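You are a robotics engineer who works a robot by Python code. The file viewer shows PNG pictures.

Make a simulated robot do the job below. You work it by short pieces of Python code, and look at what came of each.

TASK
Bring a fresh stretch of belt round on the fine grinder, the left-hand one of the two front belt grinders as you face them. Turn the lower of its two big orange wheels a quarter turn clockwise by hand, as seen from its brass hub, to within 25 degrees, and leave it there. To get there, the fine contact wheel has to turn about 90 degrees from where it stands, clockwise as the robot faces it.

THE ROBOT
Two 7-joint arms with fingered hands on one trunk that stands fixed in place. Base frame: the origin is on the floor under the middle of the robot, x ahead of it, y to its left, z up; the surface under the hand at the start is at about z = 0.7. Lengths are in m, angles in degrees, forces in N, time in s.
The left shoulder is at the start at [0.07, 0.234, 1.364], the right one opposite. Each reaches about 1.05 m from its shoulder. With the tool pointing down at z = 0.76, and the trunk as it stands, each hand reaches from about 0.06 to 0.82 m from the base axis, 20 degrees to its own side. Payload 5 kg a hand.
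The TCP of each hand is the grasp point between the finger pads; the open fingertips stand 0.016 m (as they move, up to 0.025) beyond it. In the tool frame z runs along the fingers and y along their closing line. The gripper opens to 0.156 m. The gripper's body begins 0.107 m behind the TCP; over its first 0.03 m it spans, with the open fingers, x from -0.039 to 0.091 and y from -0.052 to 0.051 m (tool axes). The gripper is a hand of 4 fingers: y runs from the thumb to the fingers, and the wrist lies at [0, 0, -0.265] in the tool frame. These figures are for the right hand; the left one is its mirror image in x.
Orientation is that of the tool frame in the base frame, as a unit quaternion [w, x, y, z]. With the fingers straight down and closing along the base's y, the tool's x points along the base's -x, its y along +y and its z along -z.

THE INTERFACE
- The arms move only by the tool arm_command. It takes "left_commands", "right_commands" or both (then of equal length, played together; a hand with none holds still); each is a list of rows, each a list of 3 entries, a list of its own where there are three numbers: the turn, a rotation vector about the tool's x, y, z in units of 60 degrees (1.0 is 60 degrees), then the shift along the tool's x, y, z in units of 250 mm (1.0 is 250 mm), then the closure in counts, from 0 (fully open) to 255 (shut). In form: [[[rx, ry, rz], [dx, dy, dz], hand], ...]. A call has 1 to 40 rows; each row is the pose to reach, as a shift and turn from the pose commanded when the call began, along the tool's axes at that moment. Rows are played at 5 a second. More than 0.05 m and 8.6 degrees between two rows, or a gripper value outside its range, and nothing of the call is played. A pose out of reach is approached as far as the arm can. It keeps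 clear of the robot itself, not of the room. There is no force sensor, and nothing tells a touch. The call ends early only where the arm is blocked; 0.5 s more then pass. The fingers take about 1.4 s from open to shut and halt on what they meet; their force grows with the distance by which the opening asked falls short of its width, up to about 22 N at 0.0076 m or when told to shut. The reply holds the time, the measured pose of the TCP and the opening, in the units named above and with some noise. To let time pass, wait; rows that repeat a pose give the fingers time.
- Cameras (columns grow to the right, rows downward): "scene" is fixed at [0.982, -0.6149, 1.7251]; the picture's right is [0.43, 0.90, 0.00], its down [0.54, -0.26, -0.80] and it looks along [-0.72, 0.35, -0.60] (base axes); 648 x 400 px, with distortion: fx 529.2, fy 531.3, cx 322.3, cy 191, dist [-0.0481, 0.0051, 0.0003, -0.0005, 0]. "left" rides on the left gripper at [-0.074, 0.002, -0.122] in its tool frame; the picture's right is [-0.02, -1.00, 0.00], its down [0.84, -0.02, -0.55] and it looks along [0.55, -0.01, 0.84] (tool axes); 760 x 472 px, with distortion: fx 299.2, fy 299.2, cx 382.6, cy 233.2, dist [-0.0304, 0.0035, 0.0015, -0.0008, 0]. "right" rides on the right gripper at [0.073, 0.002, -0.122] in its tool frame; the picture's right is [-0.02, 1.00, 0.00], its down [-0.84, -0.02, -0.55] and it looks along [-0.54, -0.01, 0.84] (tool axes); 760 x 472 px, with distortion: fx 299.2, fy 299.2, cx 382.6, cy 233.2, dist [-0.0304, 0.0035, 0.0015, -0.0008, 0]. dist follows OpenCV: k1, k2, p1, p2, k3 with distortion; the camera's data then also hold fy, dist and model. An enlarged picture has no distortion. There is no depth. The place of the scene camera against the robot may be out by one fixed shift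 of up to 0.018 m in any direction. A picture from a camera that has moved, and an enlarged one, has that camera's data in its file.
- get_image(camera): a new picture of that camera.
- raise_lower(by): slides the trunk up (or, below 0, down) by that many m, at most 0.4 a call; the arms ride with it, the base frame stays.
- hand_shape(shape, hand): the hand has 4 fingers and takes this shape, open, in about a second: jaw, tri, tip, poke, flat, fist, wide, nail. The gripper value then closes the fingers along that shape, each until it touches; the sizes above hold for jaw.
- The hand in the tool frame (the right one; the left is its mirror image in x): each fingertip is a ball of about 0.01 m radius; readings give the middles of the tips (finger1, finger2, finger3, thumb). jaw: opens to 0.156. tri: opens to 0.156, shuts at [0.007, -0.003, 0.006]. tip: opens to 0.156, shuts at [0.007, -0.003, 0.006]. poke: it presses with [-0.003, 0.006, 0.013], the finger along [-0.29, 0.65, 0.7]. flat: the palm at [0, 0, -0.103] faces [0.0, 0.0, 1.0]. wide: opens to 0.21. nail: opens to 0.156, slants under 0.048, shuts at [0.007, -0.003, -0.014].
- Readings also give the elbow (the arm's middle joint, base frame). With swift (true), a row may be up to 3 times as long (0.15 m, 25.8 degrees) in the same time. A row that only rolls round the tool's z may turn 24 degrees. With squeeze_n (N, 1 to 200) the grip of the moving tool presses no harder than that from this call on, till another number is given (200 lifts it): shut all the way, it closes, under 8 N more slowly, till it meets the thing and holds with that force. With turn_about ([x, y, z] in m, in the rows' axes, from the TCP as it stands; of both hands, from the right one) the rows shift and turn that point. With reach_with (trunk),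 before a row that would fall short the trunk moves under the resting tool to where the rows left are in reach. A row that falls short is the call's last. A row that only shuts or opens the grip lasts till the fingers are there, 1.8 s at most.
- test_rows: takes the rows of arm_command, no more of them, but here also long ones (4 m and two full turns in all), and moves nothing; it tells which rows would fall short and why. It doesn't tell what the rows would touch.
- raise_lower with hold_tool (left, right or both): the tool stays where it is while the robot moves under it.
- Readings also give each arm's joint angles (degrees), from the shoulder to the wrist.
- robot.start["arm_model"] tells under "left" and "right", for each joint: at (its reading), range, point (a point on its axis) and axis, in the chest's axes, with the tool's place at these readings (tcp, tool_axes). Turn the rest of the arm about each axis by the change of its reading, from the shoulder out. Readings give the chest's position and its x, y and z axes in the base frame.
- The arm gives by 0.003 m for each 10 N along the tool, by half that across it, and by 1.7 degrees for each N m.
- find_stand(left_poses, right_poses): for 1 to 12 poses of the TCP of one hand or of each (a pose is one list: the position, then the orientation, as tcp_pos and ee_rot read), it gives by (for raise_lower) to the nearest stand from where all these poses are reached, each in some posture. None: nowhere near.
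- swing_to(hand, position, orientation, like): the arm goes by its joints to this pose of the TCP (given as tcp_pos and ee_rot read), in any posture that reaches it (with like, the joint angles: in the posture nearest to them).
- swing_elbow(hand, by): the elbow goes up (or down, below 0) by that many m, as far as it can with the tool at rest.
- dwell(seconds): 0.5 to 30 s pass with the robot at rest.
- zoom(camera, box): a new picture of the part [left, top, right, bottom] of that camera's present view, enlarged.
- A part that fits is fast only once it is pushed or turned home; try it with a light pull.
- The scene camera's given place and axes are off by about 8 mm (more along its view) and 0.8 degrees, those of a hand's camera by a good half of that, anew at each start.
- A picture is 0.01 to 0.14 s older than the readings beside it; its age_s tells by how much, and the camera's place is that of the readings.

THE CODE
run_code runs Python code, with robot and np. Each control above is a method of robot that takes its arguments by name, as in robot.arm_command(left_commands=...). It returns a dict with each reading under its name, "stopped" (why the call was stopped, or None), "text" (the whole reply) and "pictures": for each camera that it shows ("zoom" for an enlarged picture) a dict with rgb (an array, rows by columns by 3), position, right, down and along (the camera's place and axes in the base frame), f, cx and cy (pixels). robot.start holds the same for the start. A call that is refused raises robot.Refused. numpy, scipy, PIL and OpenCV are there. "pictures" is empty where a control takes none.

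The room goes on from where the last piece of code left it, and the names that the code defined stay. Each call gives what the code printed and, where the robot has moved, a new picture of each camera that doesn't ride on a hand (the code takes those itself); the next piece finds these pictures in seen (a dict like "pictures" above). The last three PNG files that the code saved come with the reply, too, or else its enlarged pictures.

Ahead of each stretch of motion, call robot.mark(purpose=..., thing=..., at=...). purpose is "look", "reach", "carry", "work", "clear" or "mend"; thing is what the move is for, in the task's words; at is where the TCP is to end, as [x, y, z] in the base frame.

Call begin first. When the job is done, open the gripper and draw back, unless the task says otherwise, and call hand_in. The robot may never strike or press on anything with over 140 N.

Request:
begin()

```text
The code runs in /workdir/runs/start0.
time_s: 0.0
left_tcp_pos: [0.448, -0.0677, 1.4588]
left_ee_rot: [-0.001, 0.0, 1.0, 0.0]
left_finger_gap: 0.1558
left_shape: jaw
left_fingertips: [[-0.0217, 0.0882, 0.0056], [0.0217, 0.0881, 0.0061], [0.0224, -0.0879, 0.0059], [-0.0214, -0.0882, 0.0062]]
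left_joint angles: [117.5, 16.5, -75.0, 80.4, -65.3, 115.2, -17.0]
left_elbow: [0.3721, 0.3028, 1.5323]
right_tcp_pos: [0.3136, -0.4342, 1.4008]
right_ee_rot: [0.0, -0.001, 1.0, -0.001]
right_finger_gap: 0.1559
right_shape: jaw
right_fingertips: [[0.0221, 0.087, 0.0058], [-0.0221, 0.0868, 0.0062], [-0.0221, -0.0873, 0.0057], [0.0217, -0.087, 0.0061]]
right_joint angles: [49.6, 133.9, -24.9, 115.7, -50.2, 104.4, 92.8]
right_elbow: [-0.0884, -0.4969, 1.5388]
trunk travel left (down, up): [-0.75, 0.19]
chest position: [0.0011, -0.0005, 1.3636]
chest axes: [[1.0, 0.0002, -0.0001], [-0.0002, 1.0, 0.0002], [0.0001, -0.0002, 1.0]]
at 0 s; pictures: scene
```

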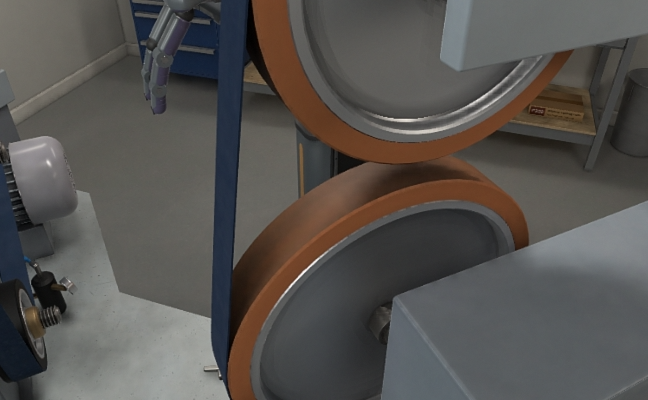

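```python
from PIL import Image
import json
print({k:v for k,v in robot.start.items() if k not in('pictures','text')})
for c in ['scene','left','right']:
    r=robot.get_image(camera=c)
    p=r['pictures'][c]
    print(c,{k:v for k,v in p.items() if k!='rgb'})
    Image.fromarray(p['rgb']).resize((p['rgb'].shape[1]*2,p['rgb'].shape[0]*2),Image.LANCZOS).save(f'{c}0.png')
```

```text
{'stopped': None, 'time_s': 0.0, 'left_tcp_pos': [0.448, -0.0677, 1.4588], 'left_ee_rot': [-0.001, 0.0, 1.0, 0.0], 'left_finger_gap': 0.1558, 'left_shape': 'jaw', 'left_fingertips': [[-0.0217, 0.0882, 0.0056], [0.0217, 0.0881, 0.0061], [0.0224, -0.0879, 0.0059], [-0.0214, -0.0882, 0.0062]], 'left_joint angles': [117.5, 16.5, -75.0, 80.4, -65.3, 115.2, -17.0], 'left_elbow': [0.3721, 0.3028, 1.5323], 'right_tcp_pos': [0.3136, -0.4342, 1.4008], 'right_ee_rot': [0.0, -0.001, 1.0, -0.001], 'right_finger_gap': 0.1559, 'right_shape': 'jaw', 'right_fingertips': [[0.0221, 0.087, 0.0058], [-0.0221, 0.0868, 0.0062], [-0.0221, -0.0873, 0.0057], [0.0217, -0.087, 0.0061]], 'right_joint angles': [49.6, 133.9, -24.9, 115.7, -50.2, 104.4, 92.8], 'right_elbow': [-0.0884, -0.4969, 1.5388], 'trunk travel left (down, up)': [-0.75, 0.19], 'chest position': [0.0011, -0.0005, 1.3636], 'chest axes': [[1.0, 0.0002, -0.0001], [-0.0002, 1.0, 0.0002], [0.0001, -0.0002, 1.0]], 'arm_model': {'left': {'at': [117.53, 16.55, -75.05, 80.35, -65.35, 115.16, -17.05], 'range': [[-66.0, 170.0], [-23.0, 147.0], [-147.0, 147.0], [2.0, 144.0], [-164.0, 164.0], [-115.0, 115.0], [-172.0, 172.0]], 'point': [[0.0699, 0.1573, 0.0001], [0.0699, 0.2339, 0.0], [0.1595, 0.2639, 0.0467], [0.3727, 0.3036, 0.1674], [0.4354, 0.2009, 0.2373], [0.4468, -0.0676, 0.3596], [0.4468, -0.0676, 0.3046]], 'axis': [[0.0, -1.0, 0.0002], [-0.4622, 0.0002, 0.8868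], [-0.85, -0.2849, -0.443], [0.5117, -0.2475, -0.8227], [-0.2654, 0.8652, -0.4254], [0.9561, 0.2931, -0.0005], [0.0004, 0.0004, 1.0]], 'slides': [False, False, False, False, False, False, False], 'tcp': [0.4467, -0.0677, 0.095], 'tool_axes': [[-1.0, 0.0001, 0.0004], [0.0001, 1.0, -0.0004], [-0.0004, -0.0004, -1.0]]}, 'right': {'at': [49.55, 133.94, -24.89, 115.69, -50.2, 104.44, 92.84], 'range': [[-66.0, 170.0], [-23.0, 147.0], [-147.0, 147.0], [2.0, 144.0], [-164.0, 164.0], [-115.0, 115.0], [-172.0, 172.0]], 'point': [[0.0699, -0.1567, 0.0001], [0.0699, -0.2333, 0.0001], [0.0142, -0.3092, 0.0476], [-0.0888, -0.4959, 0.1746], [0.038, -0.5147, 0.2287], [0.3124, -0.4329, 0.3005], [0.3125, -0.4329, 0.2455]], 'axis': [[0.0, -1.0, 0.0002], [-0.6486, -0.0002, -0.7611], [-0.5282, -0.7199, 0.4503], [-0.2241, 0.6297, 0.7438], [0.967, 0.049, 0.2499], [-0.0506, 0.9987, -0.0002], [0.0006, -0.0002, -1.0]], 'slides': [False, False, False, False, False, False, False], 'tcp': [0.3126, -0.4329, 0.0359], 'tool_axes': [[-1.0, -0.001, -0.0006], [-0.001, 1.0, -0.0002], [0.0006, -0.0002, -1.0]]}}}
scene {'position': array([ 0.982 , -0.6149,  1.7251]), 'right': array([0.4312, 0.9022, 0.    ]), 'down': array([ 0.5395, -0.2579, -0.8015]), 'along': array([-0.7231,  0.3456, -0.598 ]), 'f': 529.2, 'cx': 322.3, 'cy': 191.0, 'fy': 531.3, 'dist': array([-0.0481,  0.0051,  0.0003, -0.0005,  0.    ]), 'model': 'radial', 'age_s': 0.068}
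left {'position': array([ 0.5208, -0.0667,  1.5813]), 'right': array([ 2.490e-02, -9.997e-01, -9.000e-04]), 'down': array([-0.8386, -0.0214,  0.5443]), 'along': array([-0.5442, -0.0128, -0.8389]), 'f': 299.2, 'cx': 382.6, 'cy': 233.2, 'fy': 299.2, 'dist': array([-0.0304,  0.0035,  0.0015, -0.0008,  0.    ]), 'model': 'radial', 'age_s': 0.066}
right {'position': array([ 0.2397, -0.4308,  1.5225]), 'right': array([2.040e-02, 9.998e-01, 2.000e-04]), 'down': array([ 0.8388, -0.0173,  0.5442]), 'along': array([ 0.544 , -0.0108, -0.839 ]), 'f': 299.2, 'cx': 382.6, 'cy': 233.2, 'fy': 299.2, 'dist': array([-0.0304,  0.0035,  0.0015, -0.0008,  0.    ]), 'model': 'radial', 'age_s': 0.078}
at 0 s; pictures: scene0.png, left0.png, right0.png
```

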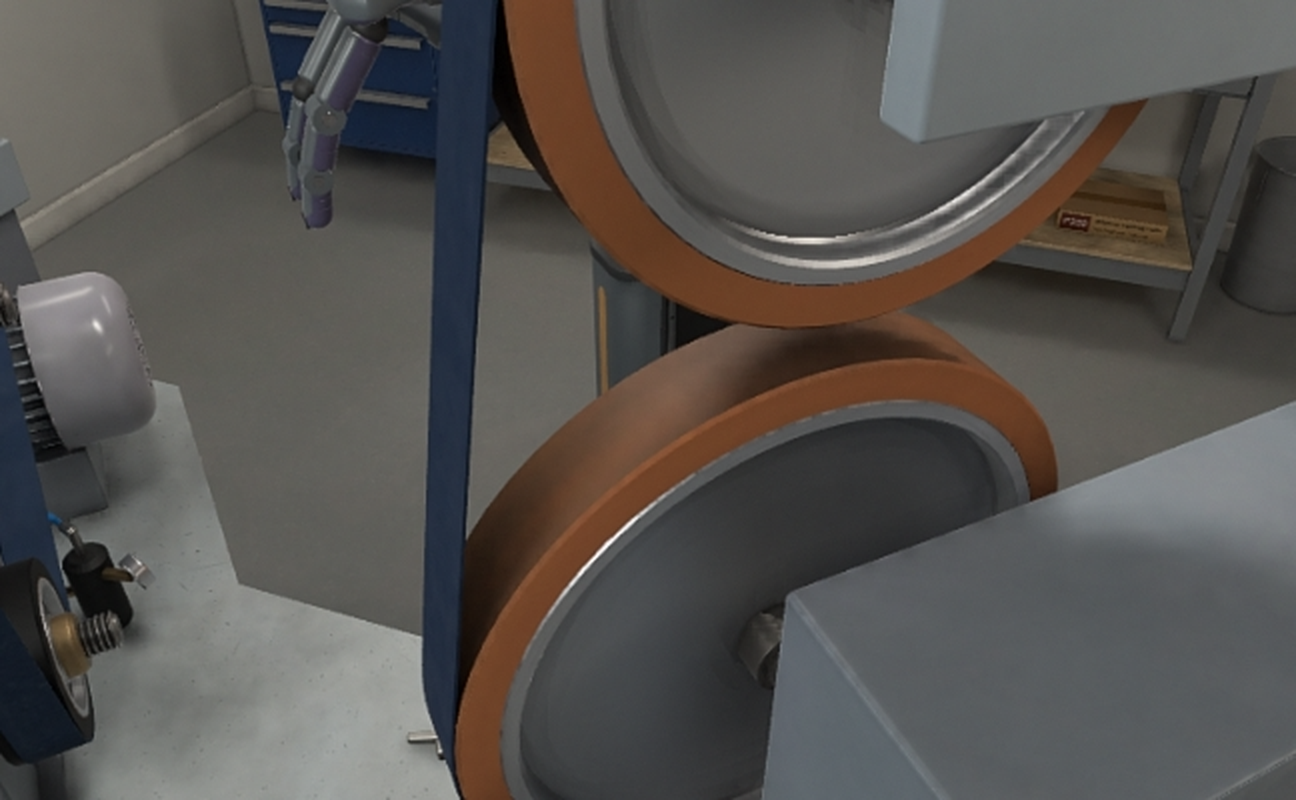

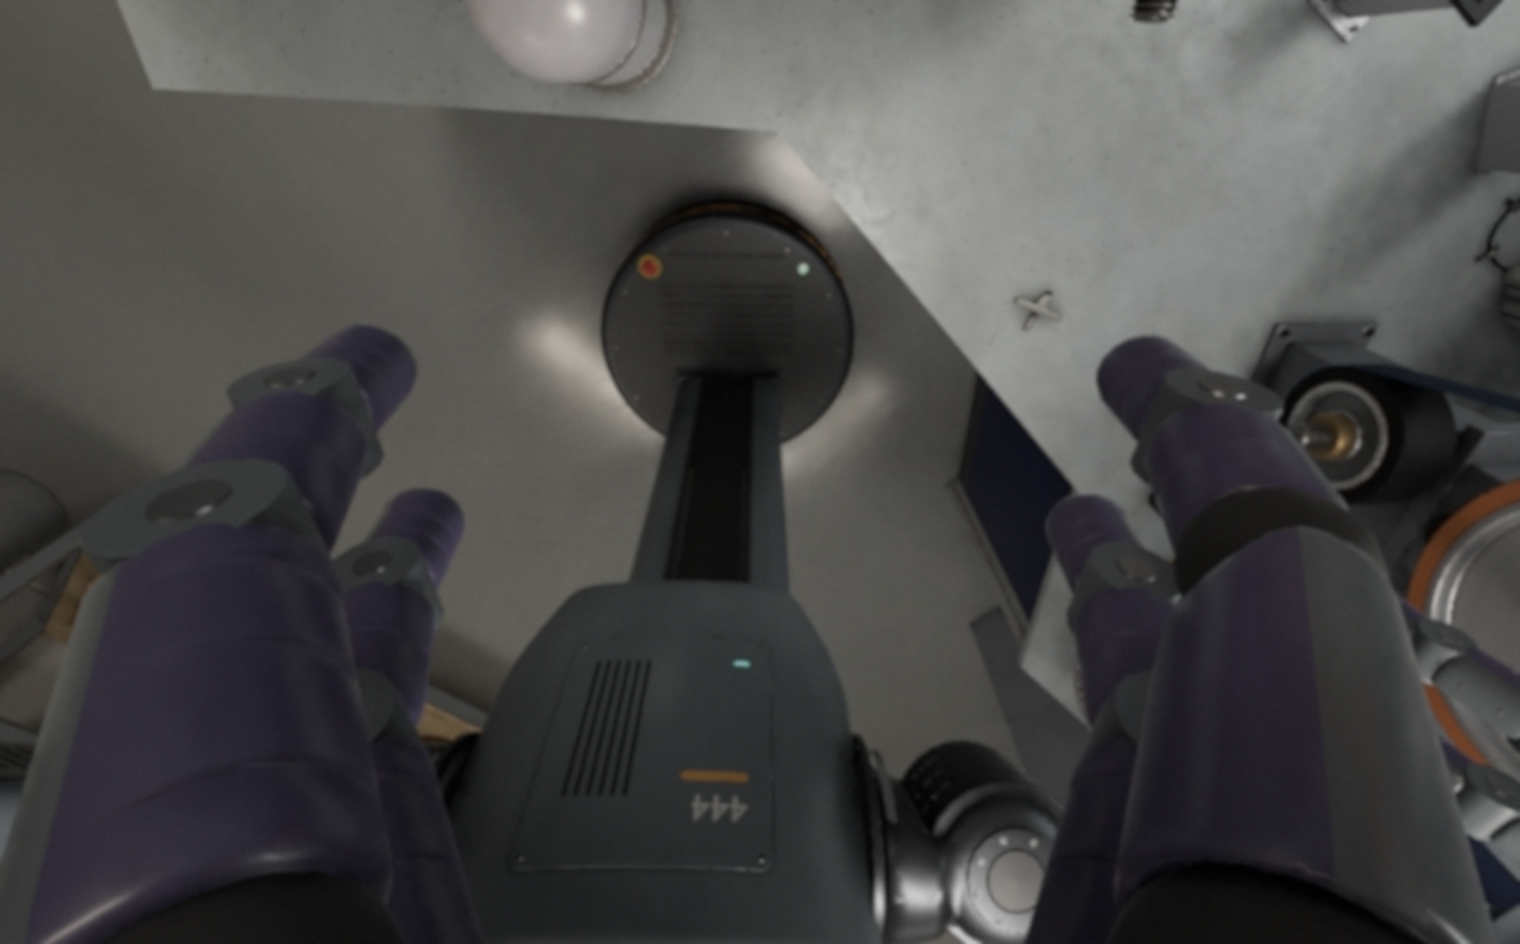

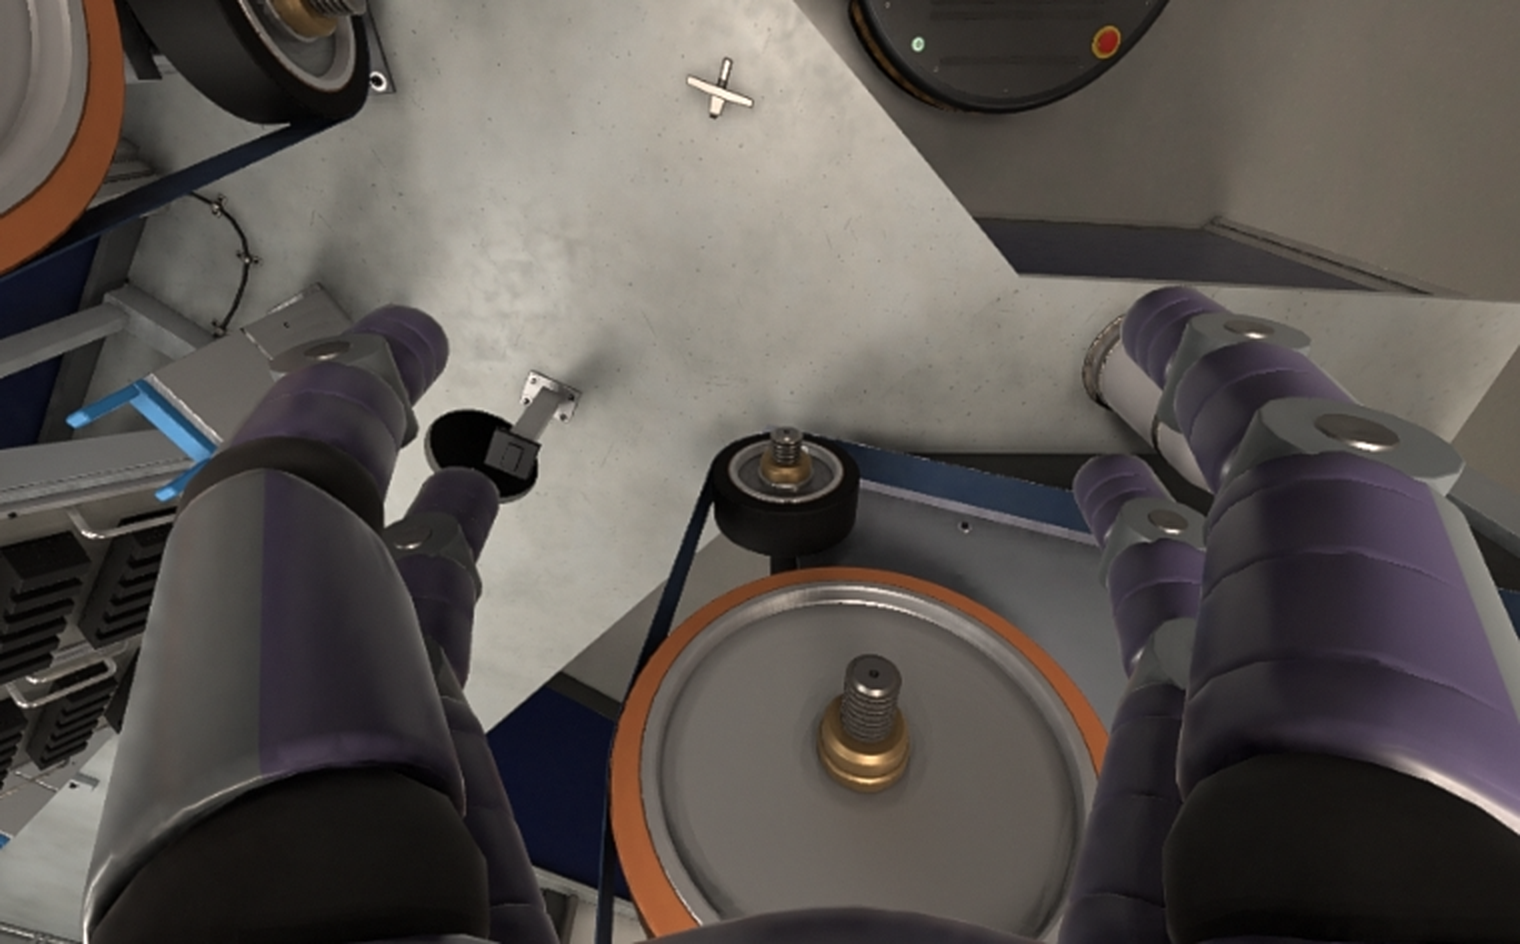

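```python
P={}
for c in ['scene','left','right']:
    P[c]=robot.get_image(camera=c)['pictures'][c]
z=robot.zoom(camera='right',box=[280,190,600,472])['pictures']['zoom']
print({k:v for k,v in z.items() if k!='rgb'},z['rgb'].shape)
Z1=z
Image.fromarray(z['rgb']).save('z1.png')
z=robot.zoom(camera='scene',box=[190,120,560,400])['pictures']['zoom']
print({k:v for k,v in z.items() if k!='rgb'},z['rgb'].shape)
Z2=z
Image.fromarray(z['rgb']).save('z2.png')
Image.fromarray(P['right']['rgb'][::-1,::-1]).resize((1520,944),Image.LANCZOS).save('z3.png')
```

```text
{'position': array([ 0.2397, -0.4308,  1.5225]), 'right': array([2.040e-02, 9.998e-01, 2.000e-04]), 'down': array([ 0.8388, -0.0173,  0.5442]), 'along': array([ 0.544 , -0.0108, -0.839 ]), 'f': 487.5, 'cx': 281.9, 'cy': 72.0, 'age_s': 0.078} (473, 760, 3)
{'position': array([ 0.982 , -0.6149,  1.7251]), 'right': array([0.4312, 0.9022, 0.    ]), 'down': array([ 0.5395, -0.2579, -0.8015]), 'along': array([-0.7231,  0.3456, -0.598 ]), 'f': 742.8, 'cx': 247.9, 'cy': 100.4, 'age_s': 0.068} (398, 648, 3)
at 0 s; pictures: z1.png, z2.png, z3.png
```

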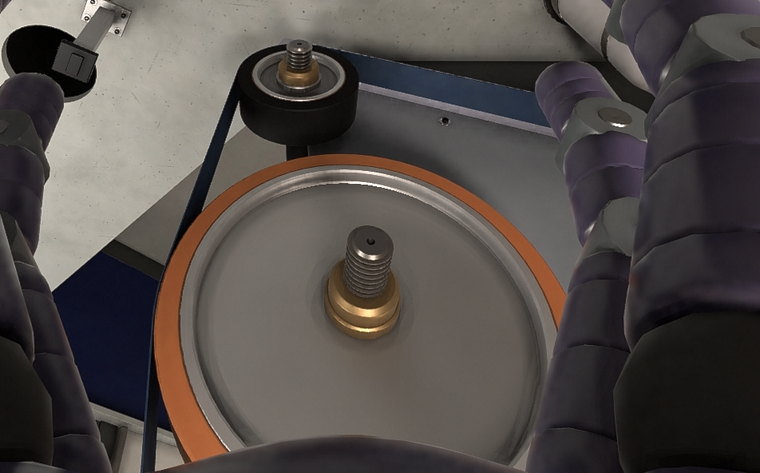

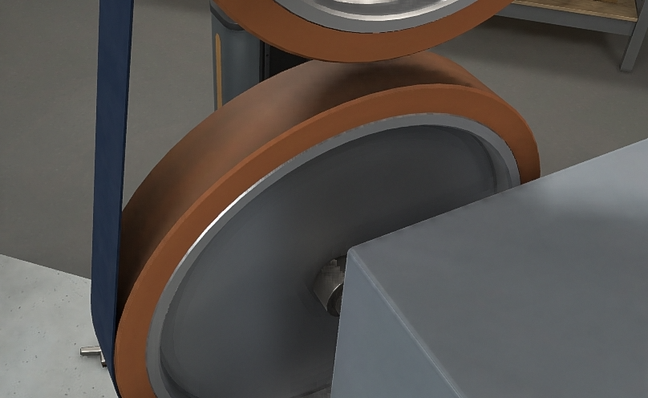

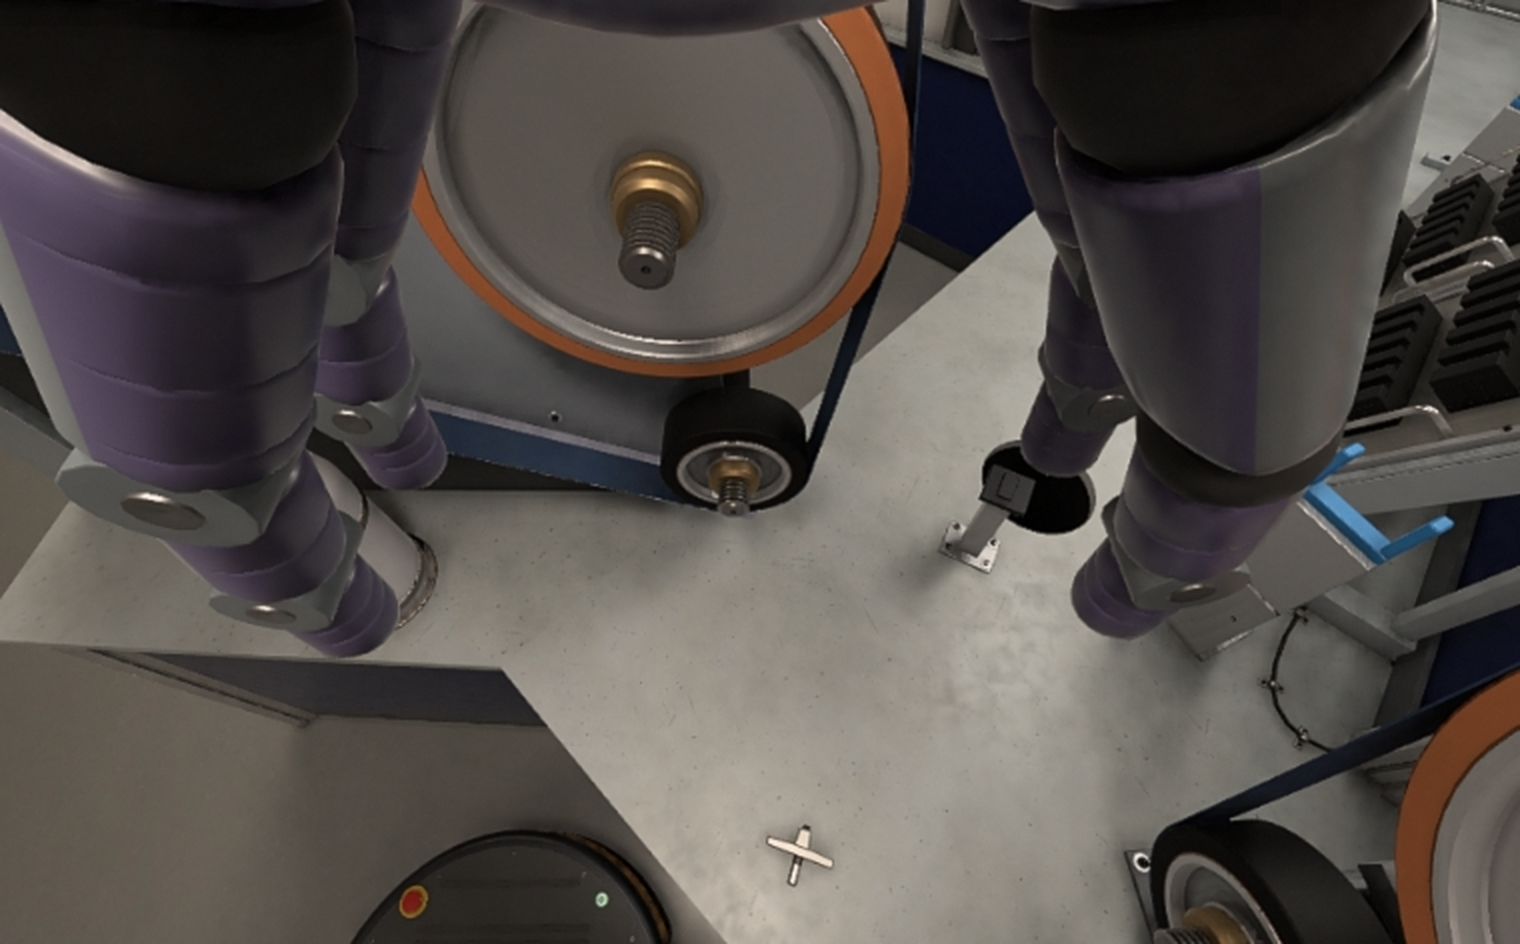

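```python
import cv2
def ray(p,uv):
    uv=np.atleast_2d(np.array(uv,float))
    if 'dist' in p:
        K=np.array([[p['f'],0,p['cx']],[0,p.get('fy',p['f']),p['cy']],[0,0,1]])
        n=cv2.undistortPoints(uv.reshape(-1,1,2),K,np.array(p['dist'])).reshape(-1,2)
    else:
        n=(uv-[p['cx'],p['cy']])/p['f']
    d=n[:,:1]*p['right']+n[:,1:]*p['down']+p['along']
    return d/np.linalg.norm(d,axis=1,keepdims=True)
def proj(p,X):
    X=np.atleast_2d(X)-p['position']
    x=X@p['right'];y=X@p['down'];z=X@p['along']
    x=x/z;y=y/z
    if 'dist' in p:
        k1,k2,p1,p2,k3=p['dist'];r2=x*x+y*y
        s=1+k1*r2+k2*r2*r2
        x,y=x*s+2*p1*x*y+p2*(r2+2*x*x),y*s+p1*(r2+2*y*y)+2*p2*x*y
    return np.c_[p['f']*x+p['cx'],p.get('fy',p['f'])*y+p['cy']]
def omask(rgb):
    h=cv2.cvtColor(rgb,cv2.COLOR_RGB2HSV)
    return ((h[...,0]<16)&(h[...,0]>3)&(h[...,1]>110)&(h[...,2]>45)).astype(np.uint8)
def grid(rgb,box,s,name,step=20):
    l,t,r,b=box
    im=cv2.resize(rgb[t:b,l:r],None,fx=s,fy=s,interpolation=cv2.INTER_CUBIC)
    for x in range((l//step+1)*step,r,step):
        X=int((x-l+.5)*s); cv2.line(im,(X,0),(X,8),(255,255,0),1); cv2.putText(im,str(x),(X-12,20),0,0.35,(255,255,0),1)
        for y in range((t//step+1)*step,b,step):
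            cv2.circle(im,(X,int((y-t+.5)*s)),1,(0,255,255),-1)
    for y in range((t//step+1)*step,b,step):
        Y=int((y-t+.5)*s); cv2.putText(im,str(y),(2,Y+4),0,0.35,(255,255,0),1)
    Image.fromarray(im).save(name)
for nm,p in (('a',Z1),('b',P['scene'])):
    m=omask(p['rgb']); im=p['rgb'].copy()
    cs,_=cv2.findContours(m,cv2.RETR_LIST,cv2.CHAIN_APPROX_NONE)
    cs=[c for c in cs if len(c)>100]
    cv2.drawContours(im,cs,-1,(0,255,0),1)
    grid(im,[0,0,im.shape[1],im.shape[0]],2,nm+'.png',40)
```

```text
at 0 s; pictures: a.png, b.png
```

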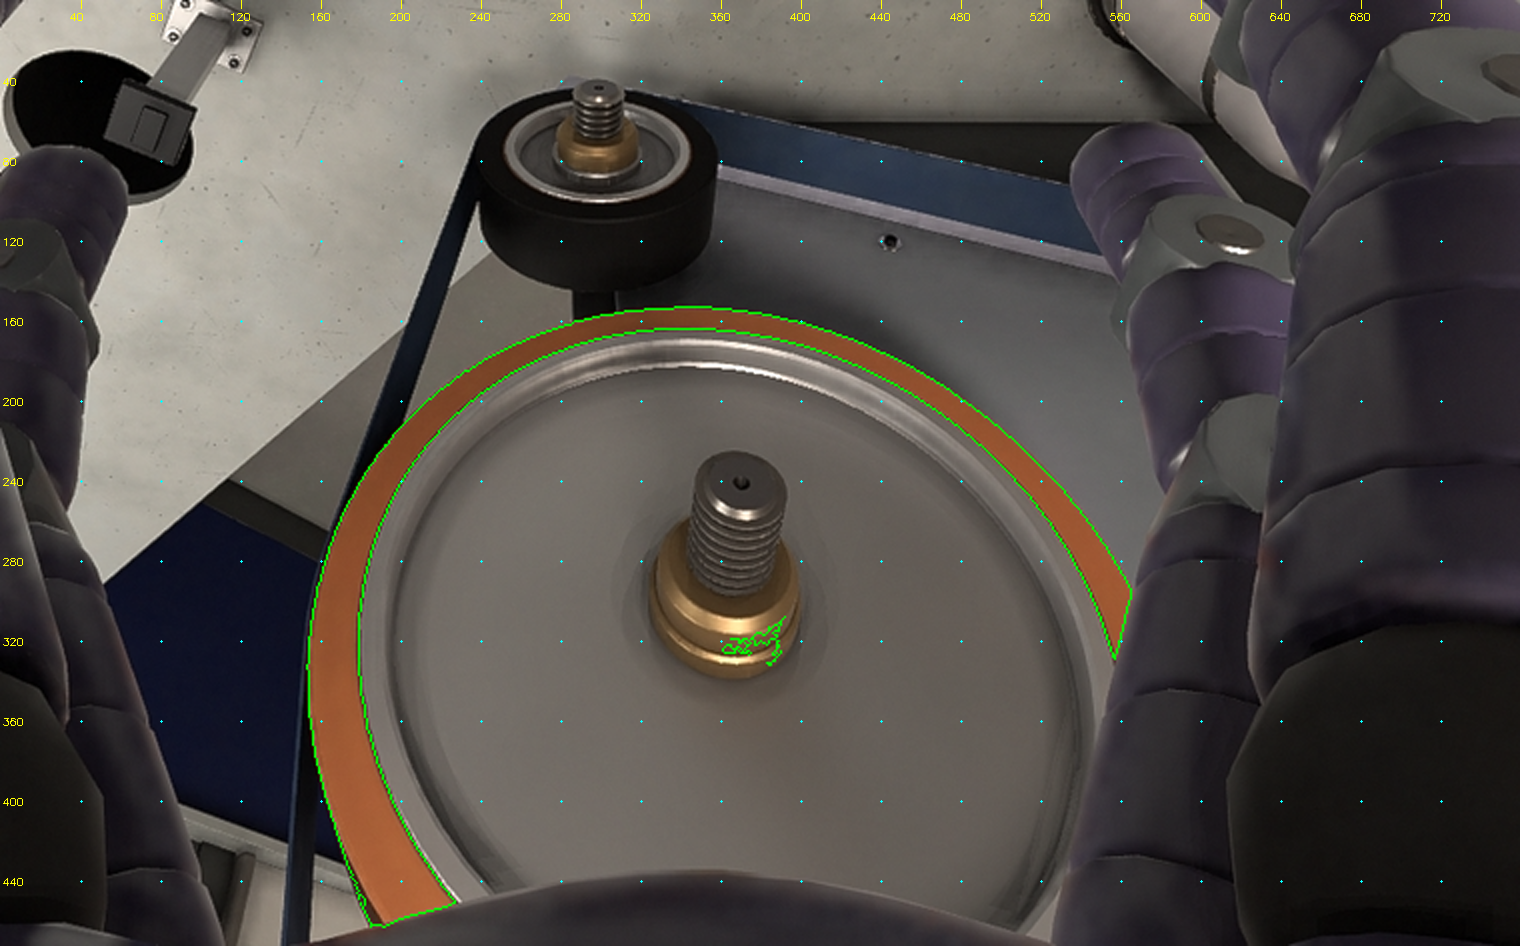

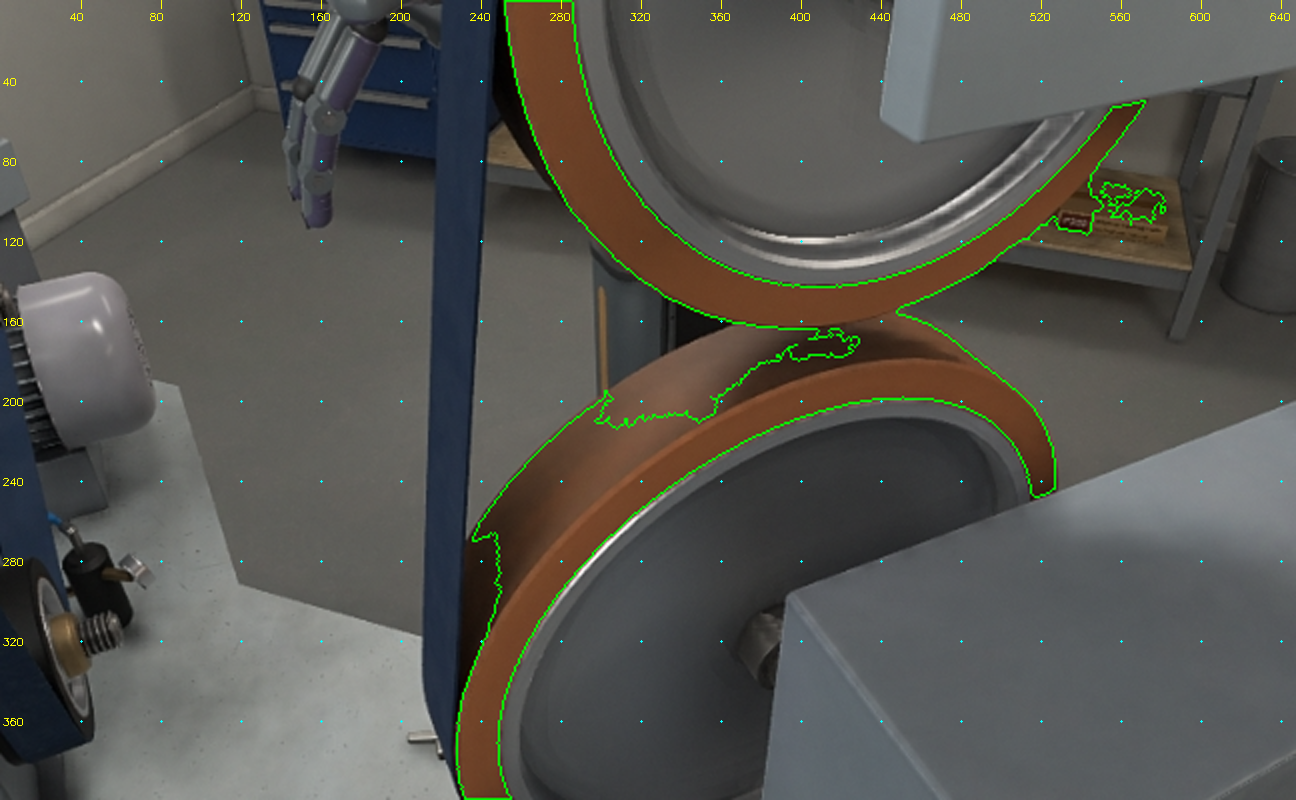

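```python
from scipy.optimize import least_squares
def cont(p):
    cs,_=cv2.findContours(omask(p['rgb']),cv2.RETR_LIST,cv2.CHAIN_APPROX_NONE)
    return np.vstack([c[:,0] for c in cs if len(c)>400]).astype(float)
A=cont(Z1); B=cont(P['scene'])
def near(C,poly,d=4):
    poly=np.array(poly,float); out=np.full(len(C),1e9)
    for a,b in zip(poly[:-1],poly[1:]):
        t=np.clip((C-a)@(b-a)/((b-a)@(b-a)),0,1)
        out=np.minimum(out,np.linalg.norm(C-a-t[:,None]*(b-a),axis=1))
    return C[out<d][::4]
a_out=near(A,[(163,400),(155,360),(155,315),(165,268),(188,226),(220,194),(260,170),(300,157),(345,152),(400,160),(450,180),(500,214),(540,255),(562,290)],3.5)
a_in=near(A,[(222,444),(200,410),(184,370),(179,320),(187,270),(205,233),(240,195),(290,171),(345,163),(400,171),(450,193),(500,232),(535,275),(553,315)],3.5)
b_in=near(B,[(252,392),(248,365),(255,330),(280,290),(320,252),(360,225),(400,207),(445,198),(480,202),(503,218),(513,240)],3.5)
b_out=np.vstack([near(B,[(230,392),(228,370),(232,345)],2.5),near(B,[(505,192),(520,210),(527,235)],2.5),[(260,290),(300,247),(340,217),(380,195),(420,182),(450,179),(480,181)]])
b_front=np.vstack([near(B,[(240,262),(260,235),(280,216),(296,202)],2.5),[(320,185),(350,169.5)]])
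u_out=near(B,[(252,5),(258,45),(270,80),(290,110),(320,140),(360,160)],3.5)
u_out=np.vstack([u_out,near(B,[(455,153),(480,140),(505,123)],2.5),[(400,164),(420,162.5)]])
u_in=near(B,[(286,5),(292,45),(305,80),(330,113),(365,135),(410,143),(450,136),(490,117),(525,88),(550,60)],3.5)
def axes(yaw,pit=0):
    n=np.array([np.cos(yaw)*np.cos(pit),np.sin(yaw)*np.cos(pit),np.sin(pit)])
    l=np.array([-np.sin(yaw),np.cos(yaw),0]); u=np.cross(n,l)
    return n,l,u
def circ(c,n,l,u,r,N=720):
    t=np.linspace(0,2*np.pi,N)
    return c+r*(np.cos(t)[:,None]*l+np.sin(t)[:,None]*u)
def cres(p,pts,c,n,l,u,r):
    d=ray(p,pts); t=((c-p['position'])@n)/(d@n); X=p['position']+t[:,None]*d
    v=X-c; rr=np.linalg.norm(v,axis=1); Y=c+v/rr[:,None]*r
    T=np.cross(n,v/rr[:,None])
    q=proj(p,Y); q2=proj(p,Y+1e-4*T); tt=q2-q; tt/=np.linalg.norm(tt,axis=1,keepdims=True)
    e=pts-q
    return e[:,0]*tt[:,1]-e[:,1]*tt[:,0]
def res(x):
    c=x[:3];n,l,u=axes(x[3]);R,r,w=x[4:7]
    S=P['scene']
    return np.concatenate([cres(Z1,a_out,c,n,l,u,R)/1.5,cres(Z1,a_in,c,n,l,u,r)/1.5,cres(S,b_in,c+w*n,n,l,u,r),cres(S,b_out,c+w*n,n,l,u,R),cres(S,b_front,c,n,l,u,R)])
s=least_squares(res,[0.62,-0.37,1.25,0,0.18,0.16,0.06],loss='soft_l1')
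print(s.x,np.degrees(s.x[3]),np.std(s.fun))
x0=s.x
c=x0[:3];n,l,u=axes(x0[3]);R,r,w=x0[4:7]
def res2(y):
    cc=c+w*n+y[0]*l+y[1]*u
    return np.concatenate([cres(P['scene'],u_out,cc,n,l,u,y[2]),cres(P['scene'],u_in,cc,n,l,u,y[3])])
s2=least_squares(res2,[0,0.38,0.18,0.16],loss='soft_l1');print(s2.x,np.std(s2.fun))
def overlay(p,curves,name,s=2):
    im=cv2.resize(p['rgb'],None,fx=s,fy=s,interpolation=cv2.INTER_CUBIC)
    for C in curves:
        C=np.atleast_2d(C); C=C[(C-p['position'])@p['along']>0.03]
        if len(C)==0: continue
        for q in proj(p,C):
            if np.all(np.abs(q)<3000): cv2.circle(im,(int((q[0]+.5)*s),int((q[1]+.5)*s)),1 if len(C)>20 else 4,(0,255,0),-1)
    Image.fromarray(im).save(name)
cur=[circ(c,n,l,u,R,200),circ(c,n,l,u,r,200),circ(c+w*n,n,l,u,R,200),circ(c+w*n,n,l,u,r,200),c+np.linspace(-.1,.15,26)[:,None]*n]
overlay(Z1,cur,'a.png');overlay(P['scene'],cur,'b.png');overlay(P['left'],cur,'c.png')
```

```text
[ 0.61983397 -0.37232701  1.27686864 -0.03401187  0.17061091  0.15170206
  0.05294538] -1.9487367984789632 5.422851631995714
[0.01830437 0.34852631 0.15654919 0.13528907] 0.7875012819205408
at 0 s; pictures: a.png, b.png, c.png
```

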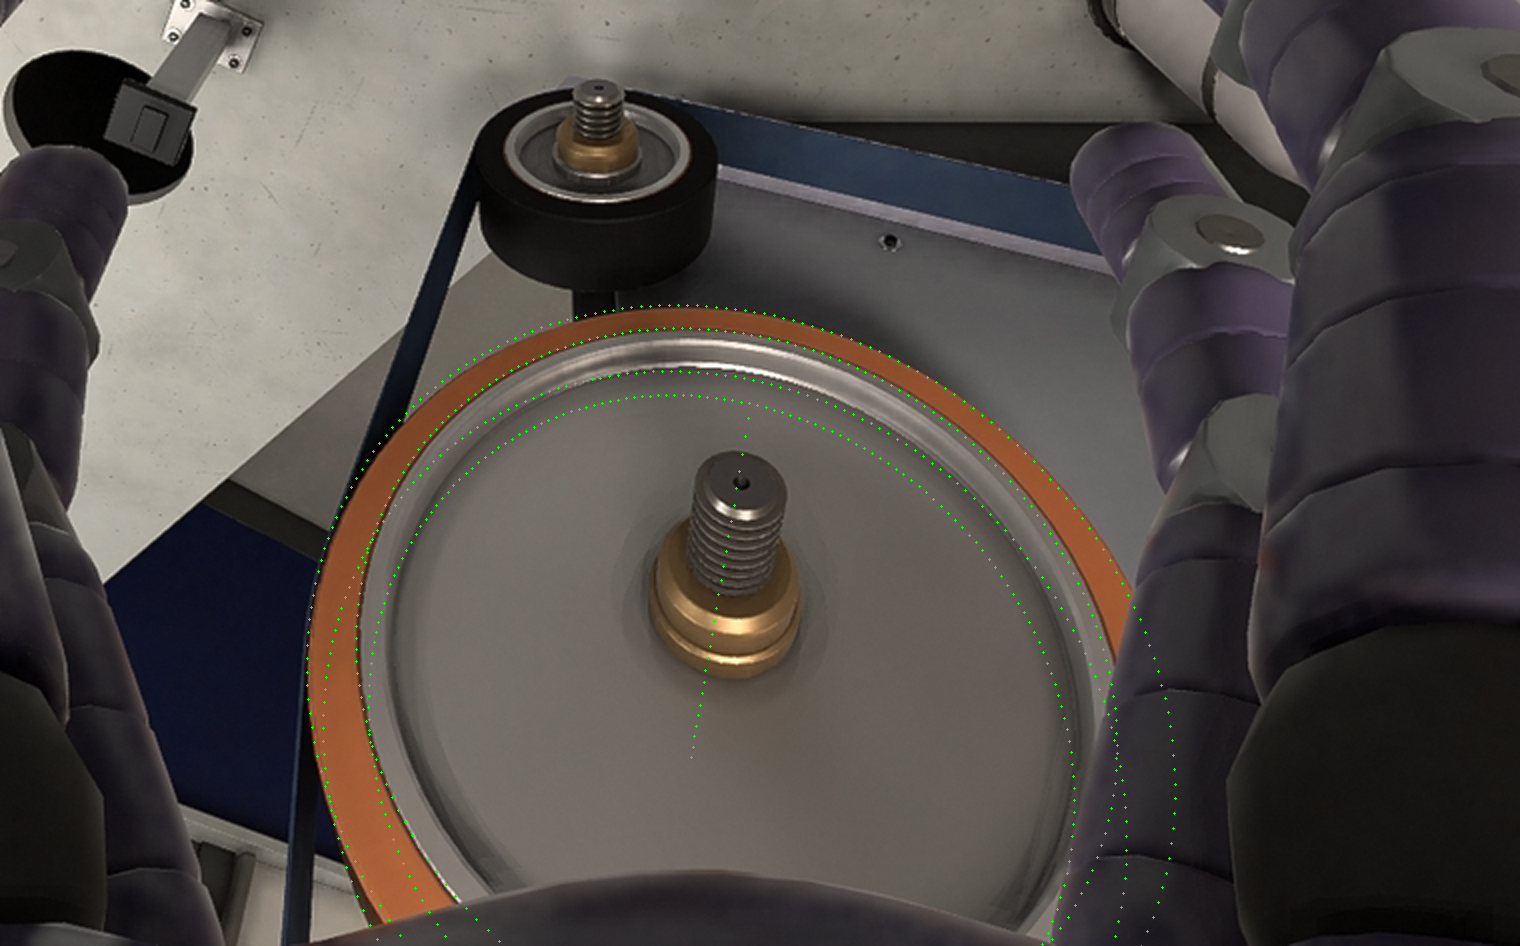

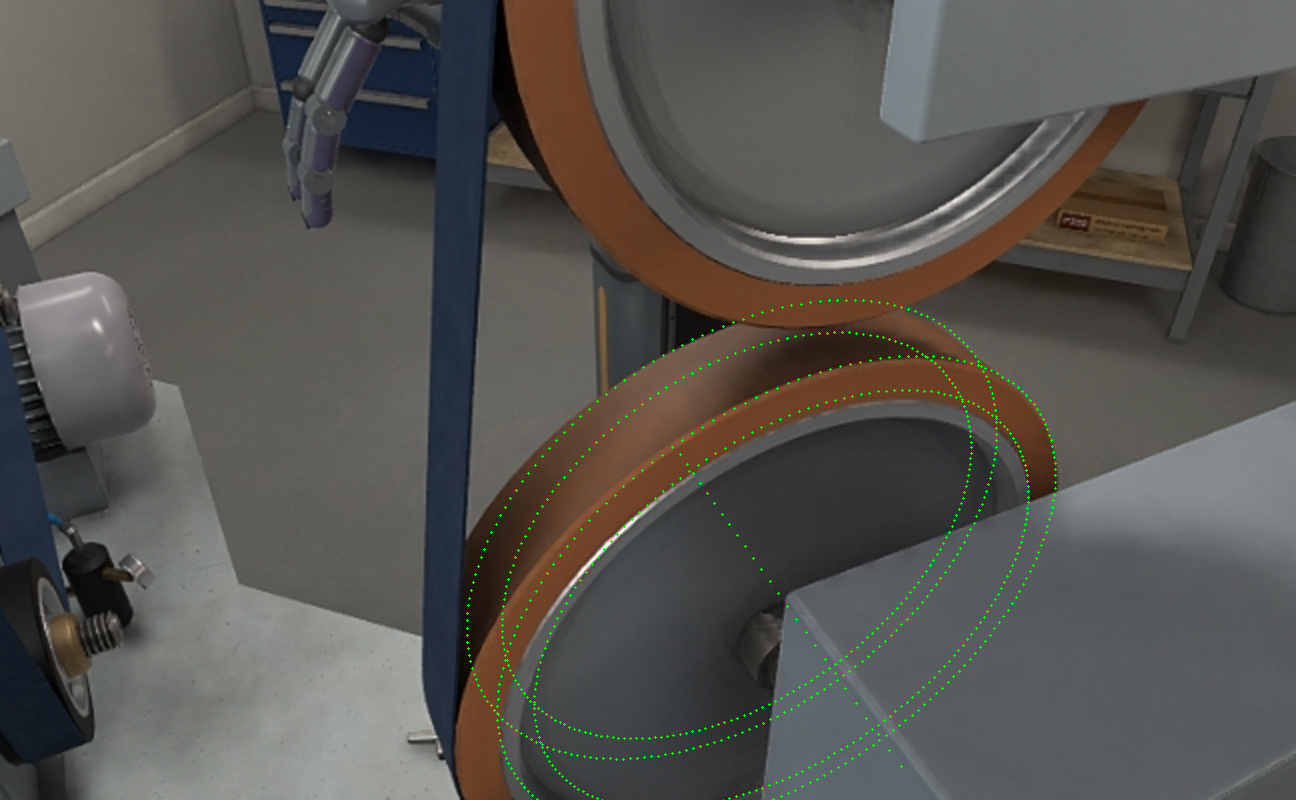

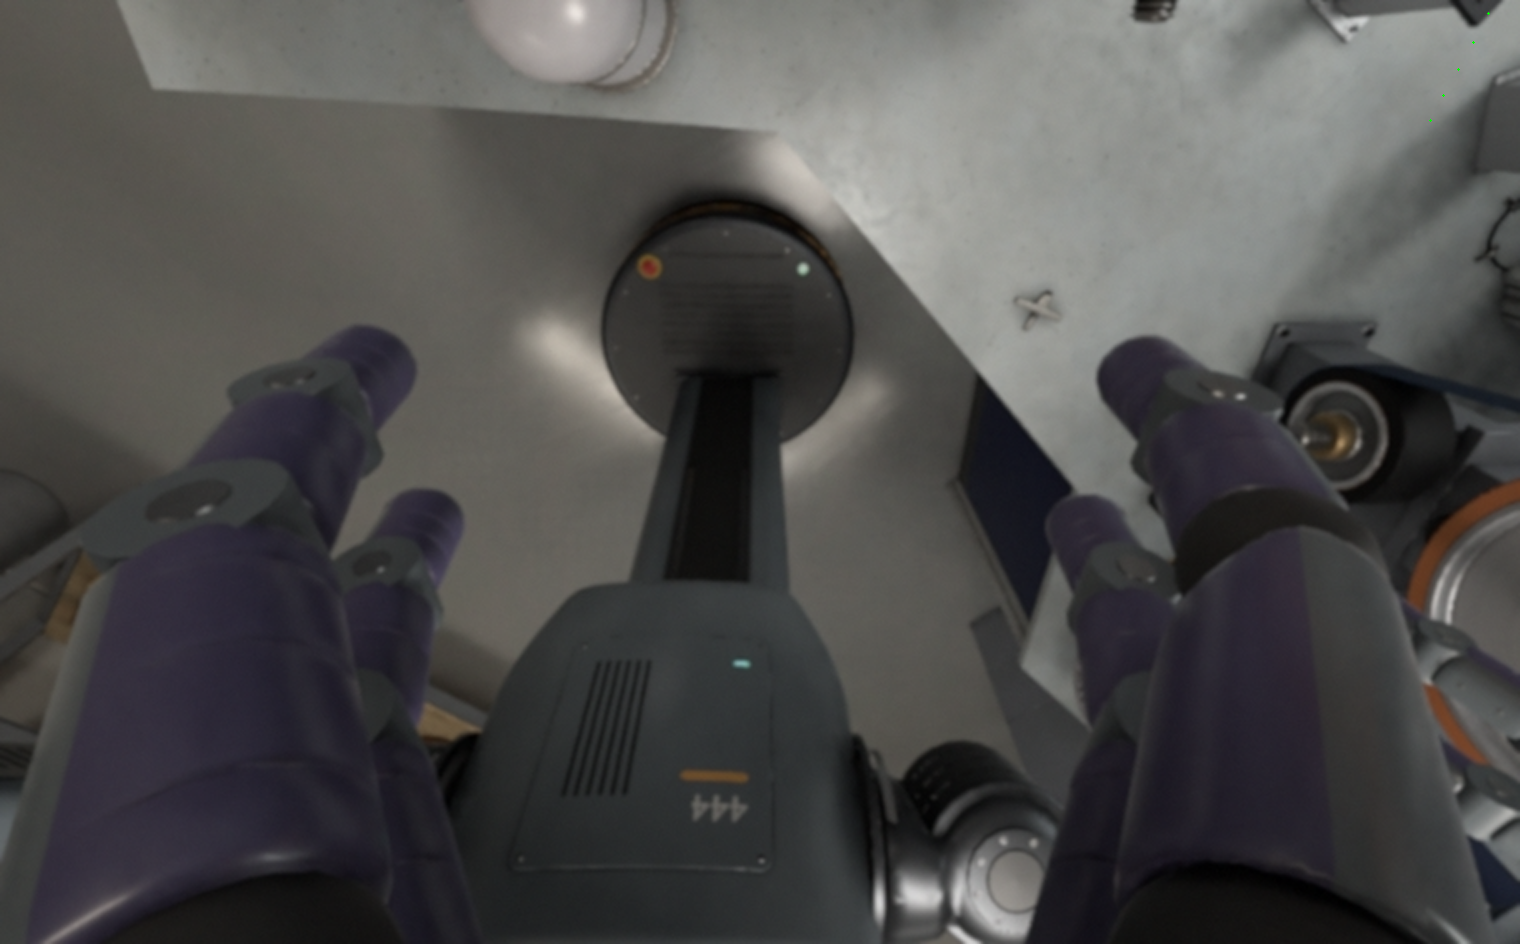

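```python
S=P['scene']
def fit1(p,o,i,c0,Rfix=0.18):
    best=[]
    for yaw in (-.5,0,.5):
      for pit in (-.3,0,.3):
        f=lambda x:np.concatenate([cres(p,o,x[:3],*axes(x[3],x[4]),Rfix),cres(p,i,x[:3],*axes(x[3],x[4]),x[5])])
        s=least_squares(f,[*c0,yaw,pit,.16]); best.append((np.std(s.fun),s.x))
    best.sort(key=lambda a:a[0])
    for e,x in best[:9:4]: print(round(e,2),x[:3].round(4),np.degrees(x[3:5]).round(1),x[5].round(4))
fit1(Z1,a_out,a_in,[.64,-.37,1.25])
fit1(S,b_out,b_in,[.68,-.37,1.25])
fit1(S,u_out,u_in,[.68,-.37,1.65])
def res(x):
    c=x[:3];n,l,u=axes(x[3],x[7]);R,r,w=x[4:7]
    return np.concatenate([cres(Z1,a_out,c,n,l,u,R)/1.5,cres(Z1,a_in,c,n,l,u,r)/1.5,cres(S,b_in,c+w*n,n,l,u,r),cres(S,b_out,c+w*n,n,l,u,R),cres(S,b_front,c,n,l,u,R)])
s=least_squares(res,[0.62,-0.37,1.25,0,0.18,0.16,0.06,0])
print(s.x,np.degrees(s.x[[3,7]]),np.std(s.fun))
```

```text
0.62 [ 0.6408 -0.368   1.265 ] [-1.3  0. ] 0.1606
0.62 [ 0.6408 -0.368   1.265 ] [-1.3  0. ] 0.1606
0.62 [ 0.6408 -0.368   1.265 ] [-1.3  0. ] 0.1606
0.64 [ 0.686  -0.3909  1.2775] [-0.5  0.3] 0.1595
0.64 [ 0.686  -0.3909  1.2775] [-0.5  0.3] 0.1595
0.64 [ 0.686  -0.3909  1.2775] [-0.5  0.3] 0.1595
0.6 [ 0.6537 -0.33    1.6294] [ 1.6 -1.5] 0.1576
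0.6 [ 0.6537 -0.33    1.6294] [ 1.6 -1.5] 0.1576
0.6 [ 0.6537 -0.33    1.6294] [ 1.6 -1.5] 0.1576
[ 0.6320042  -0.3729834   1.2623147  -0.0510681   0.17984728  0.15919083
  0.04409427  0.05433539] [-2.92598686  3.11318881] 4.161483514519843
at 0 s; pictures: none, as the robot has not moved
```

```python
def zoom(cam,box,name=None,s=2):
    z=robot.zoom(camera=cam,box=box)['pictures']['zoom']
    if name: Image.fromarray(z['rgb']).resize((z['rgb'].shape[1]*s,z['rgb'].shape[0]*s),Image.LANCZOS).save(name)
    return z
H0=zoom('right',[370,320,497,399],'a.png')
T0=zoom('scene',[300,150,462,250],'b.png')
SH0=zoom('scene',[330,290,438,357],'c.png')
```

```text
at 0 s; pictures: a.png, b.png, c.png
```

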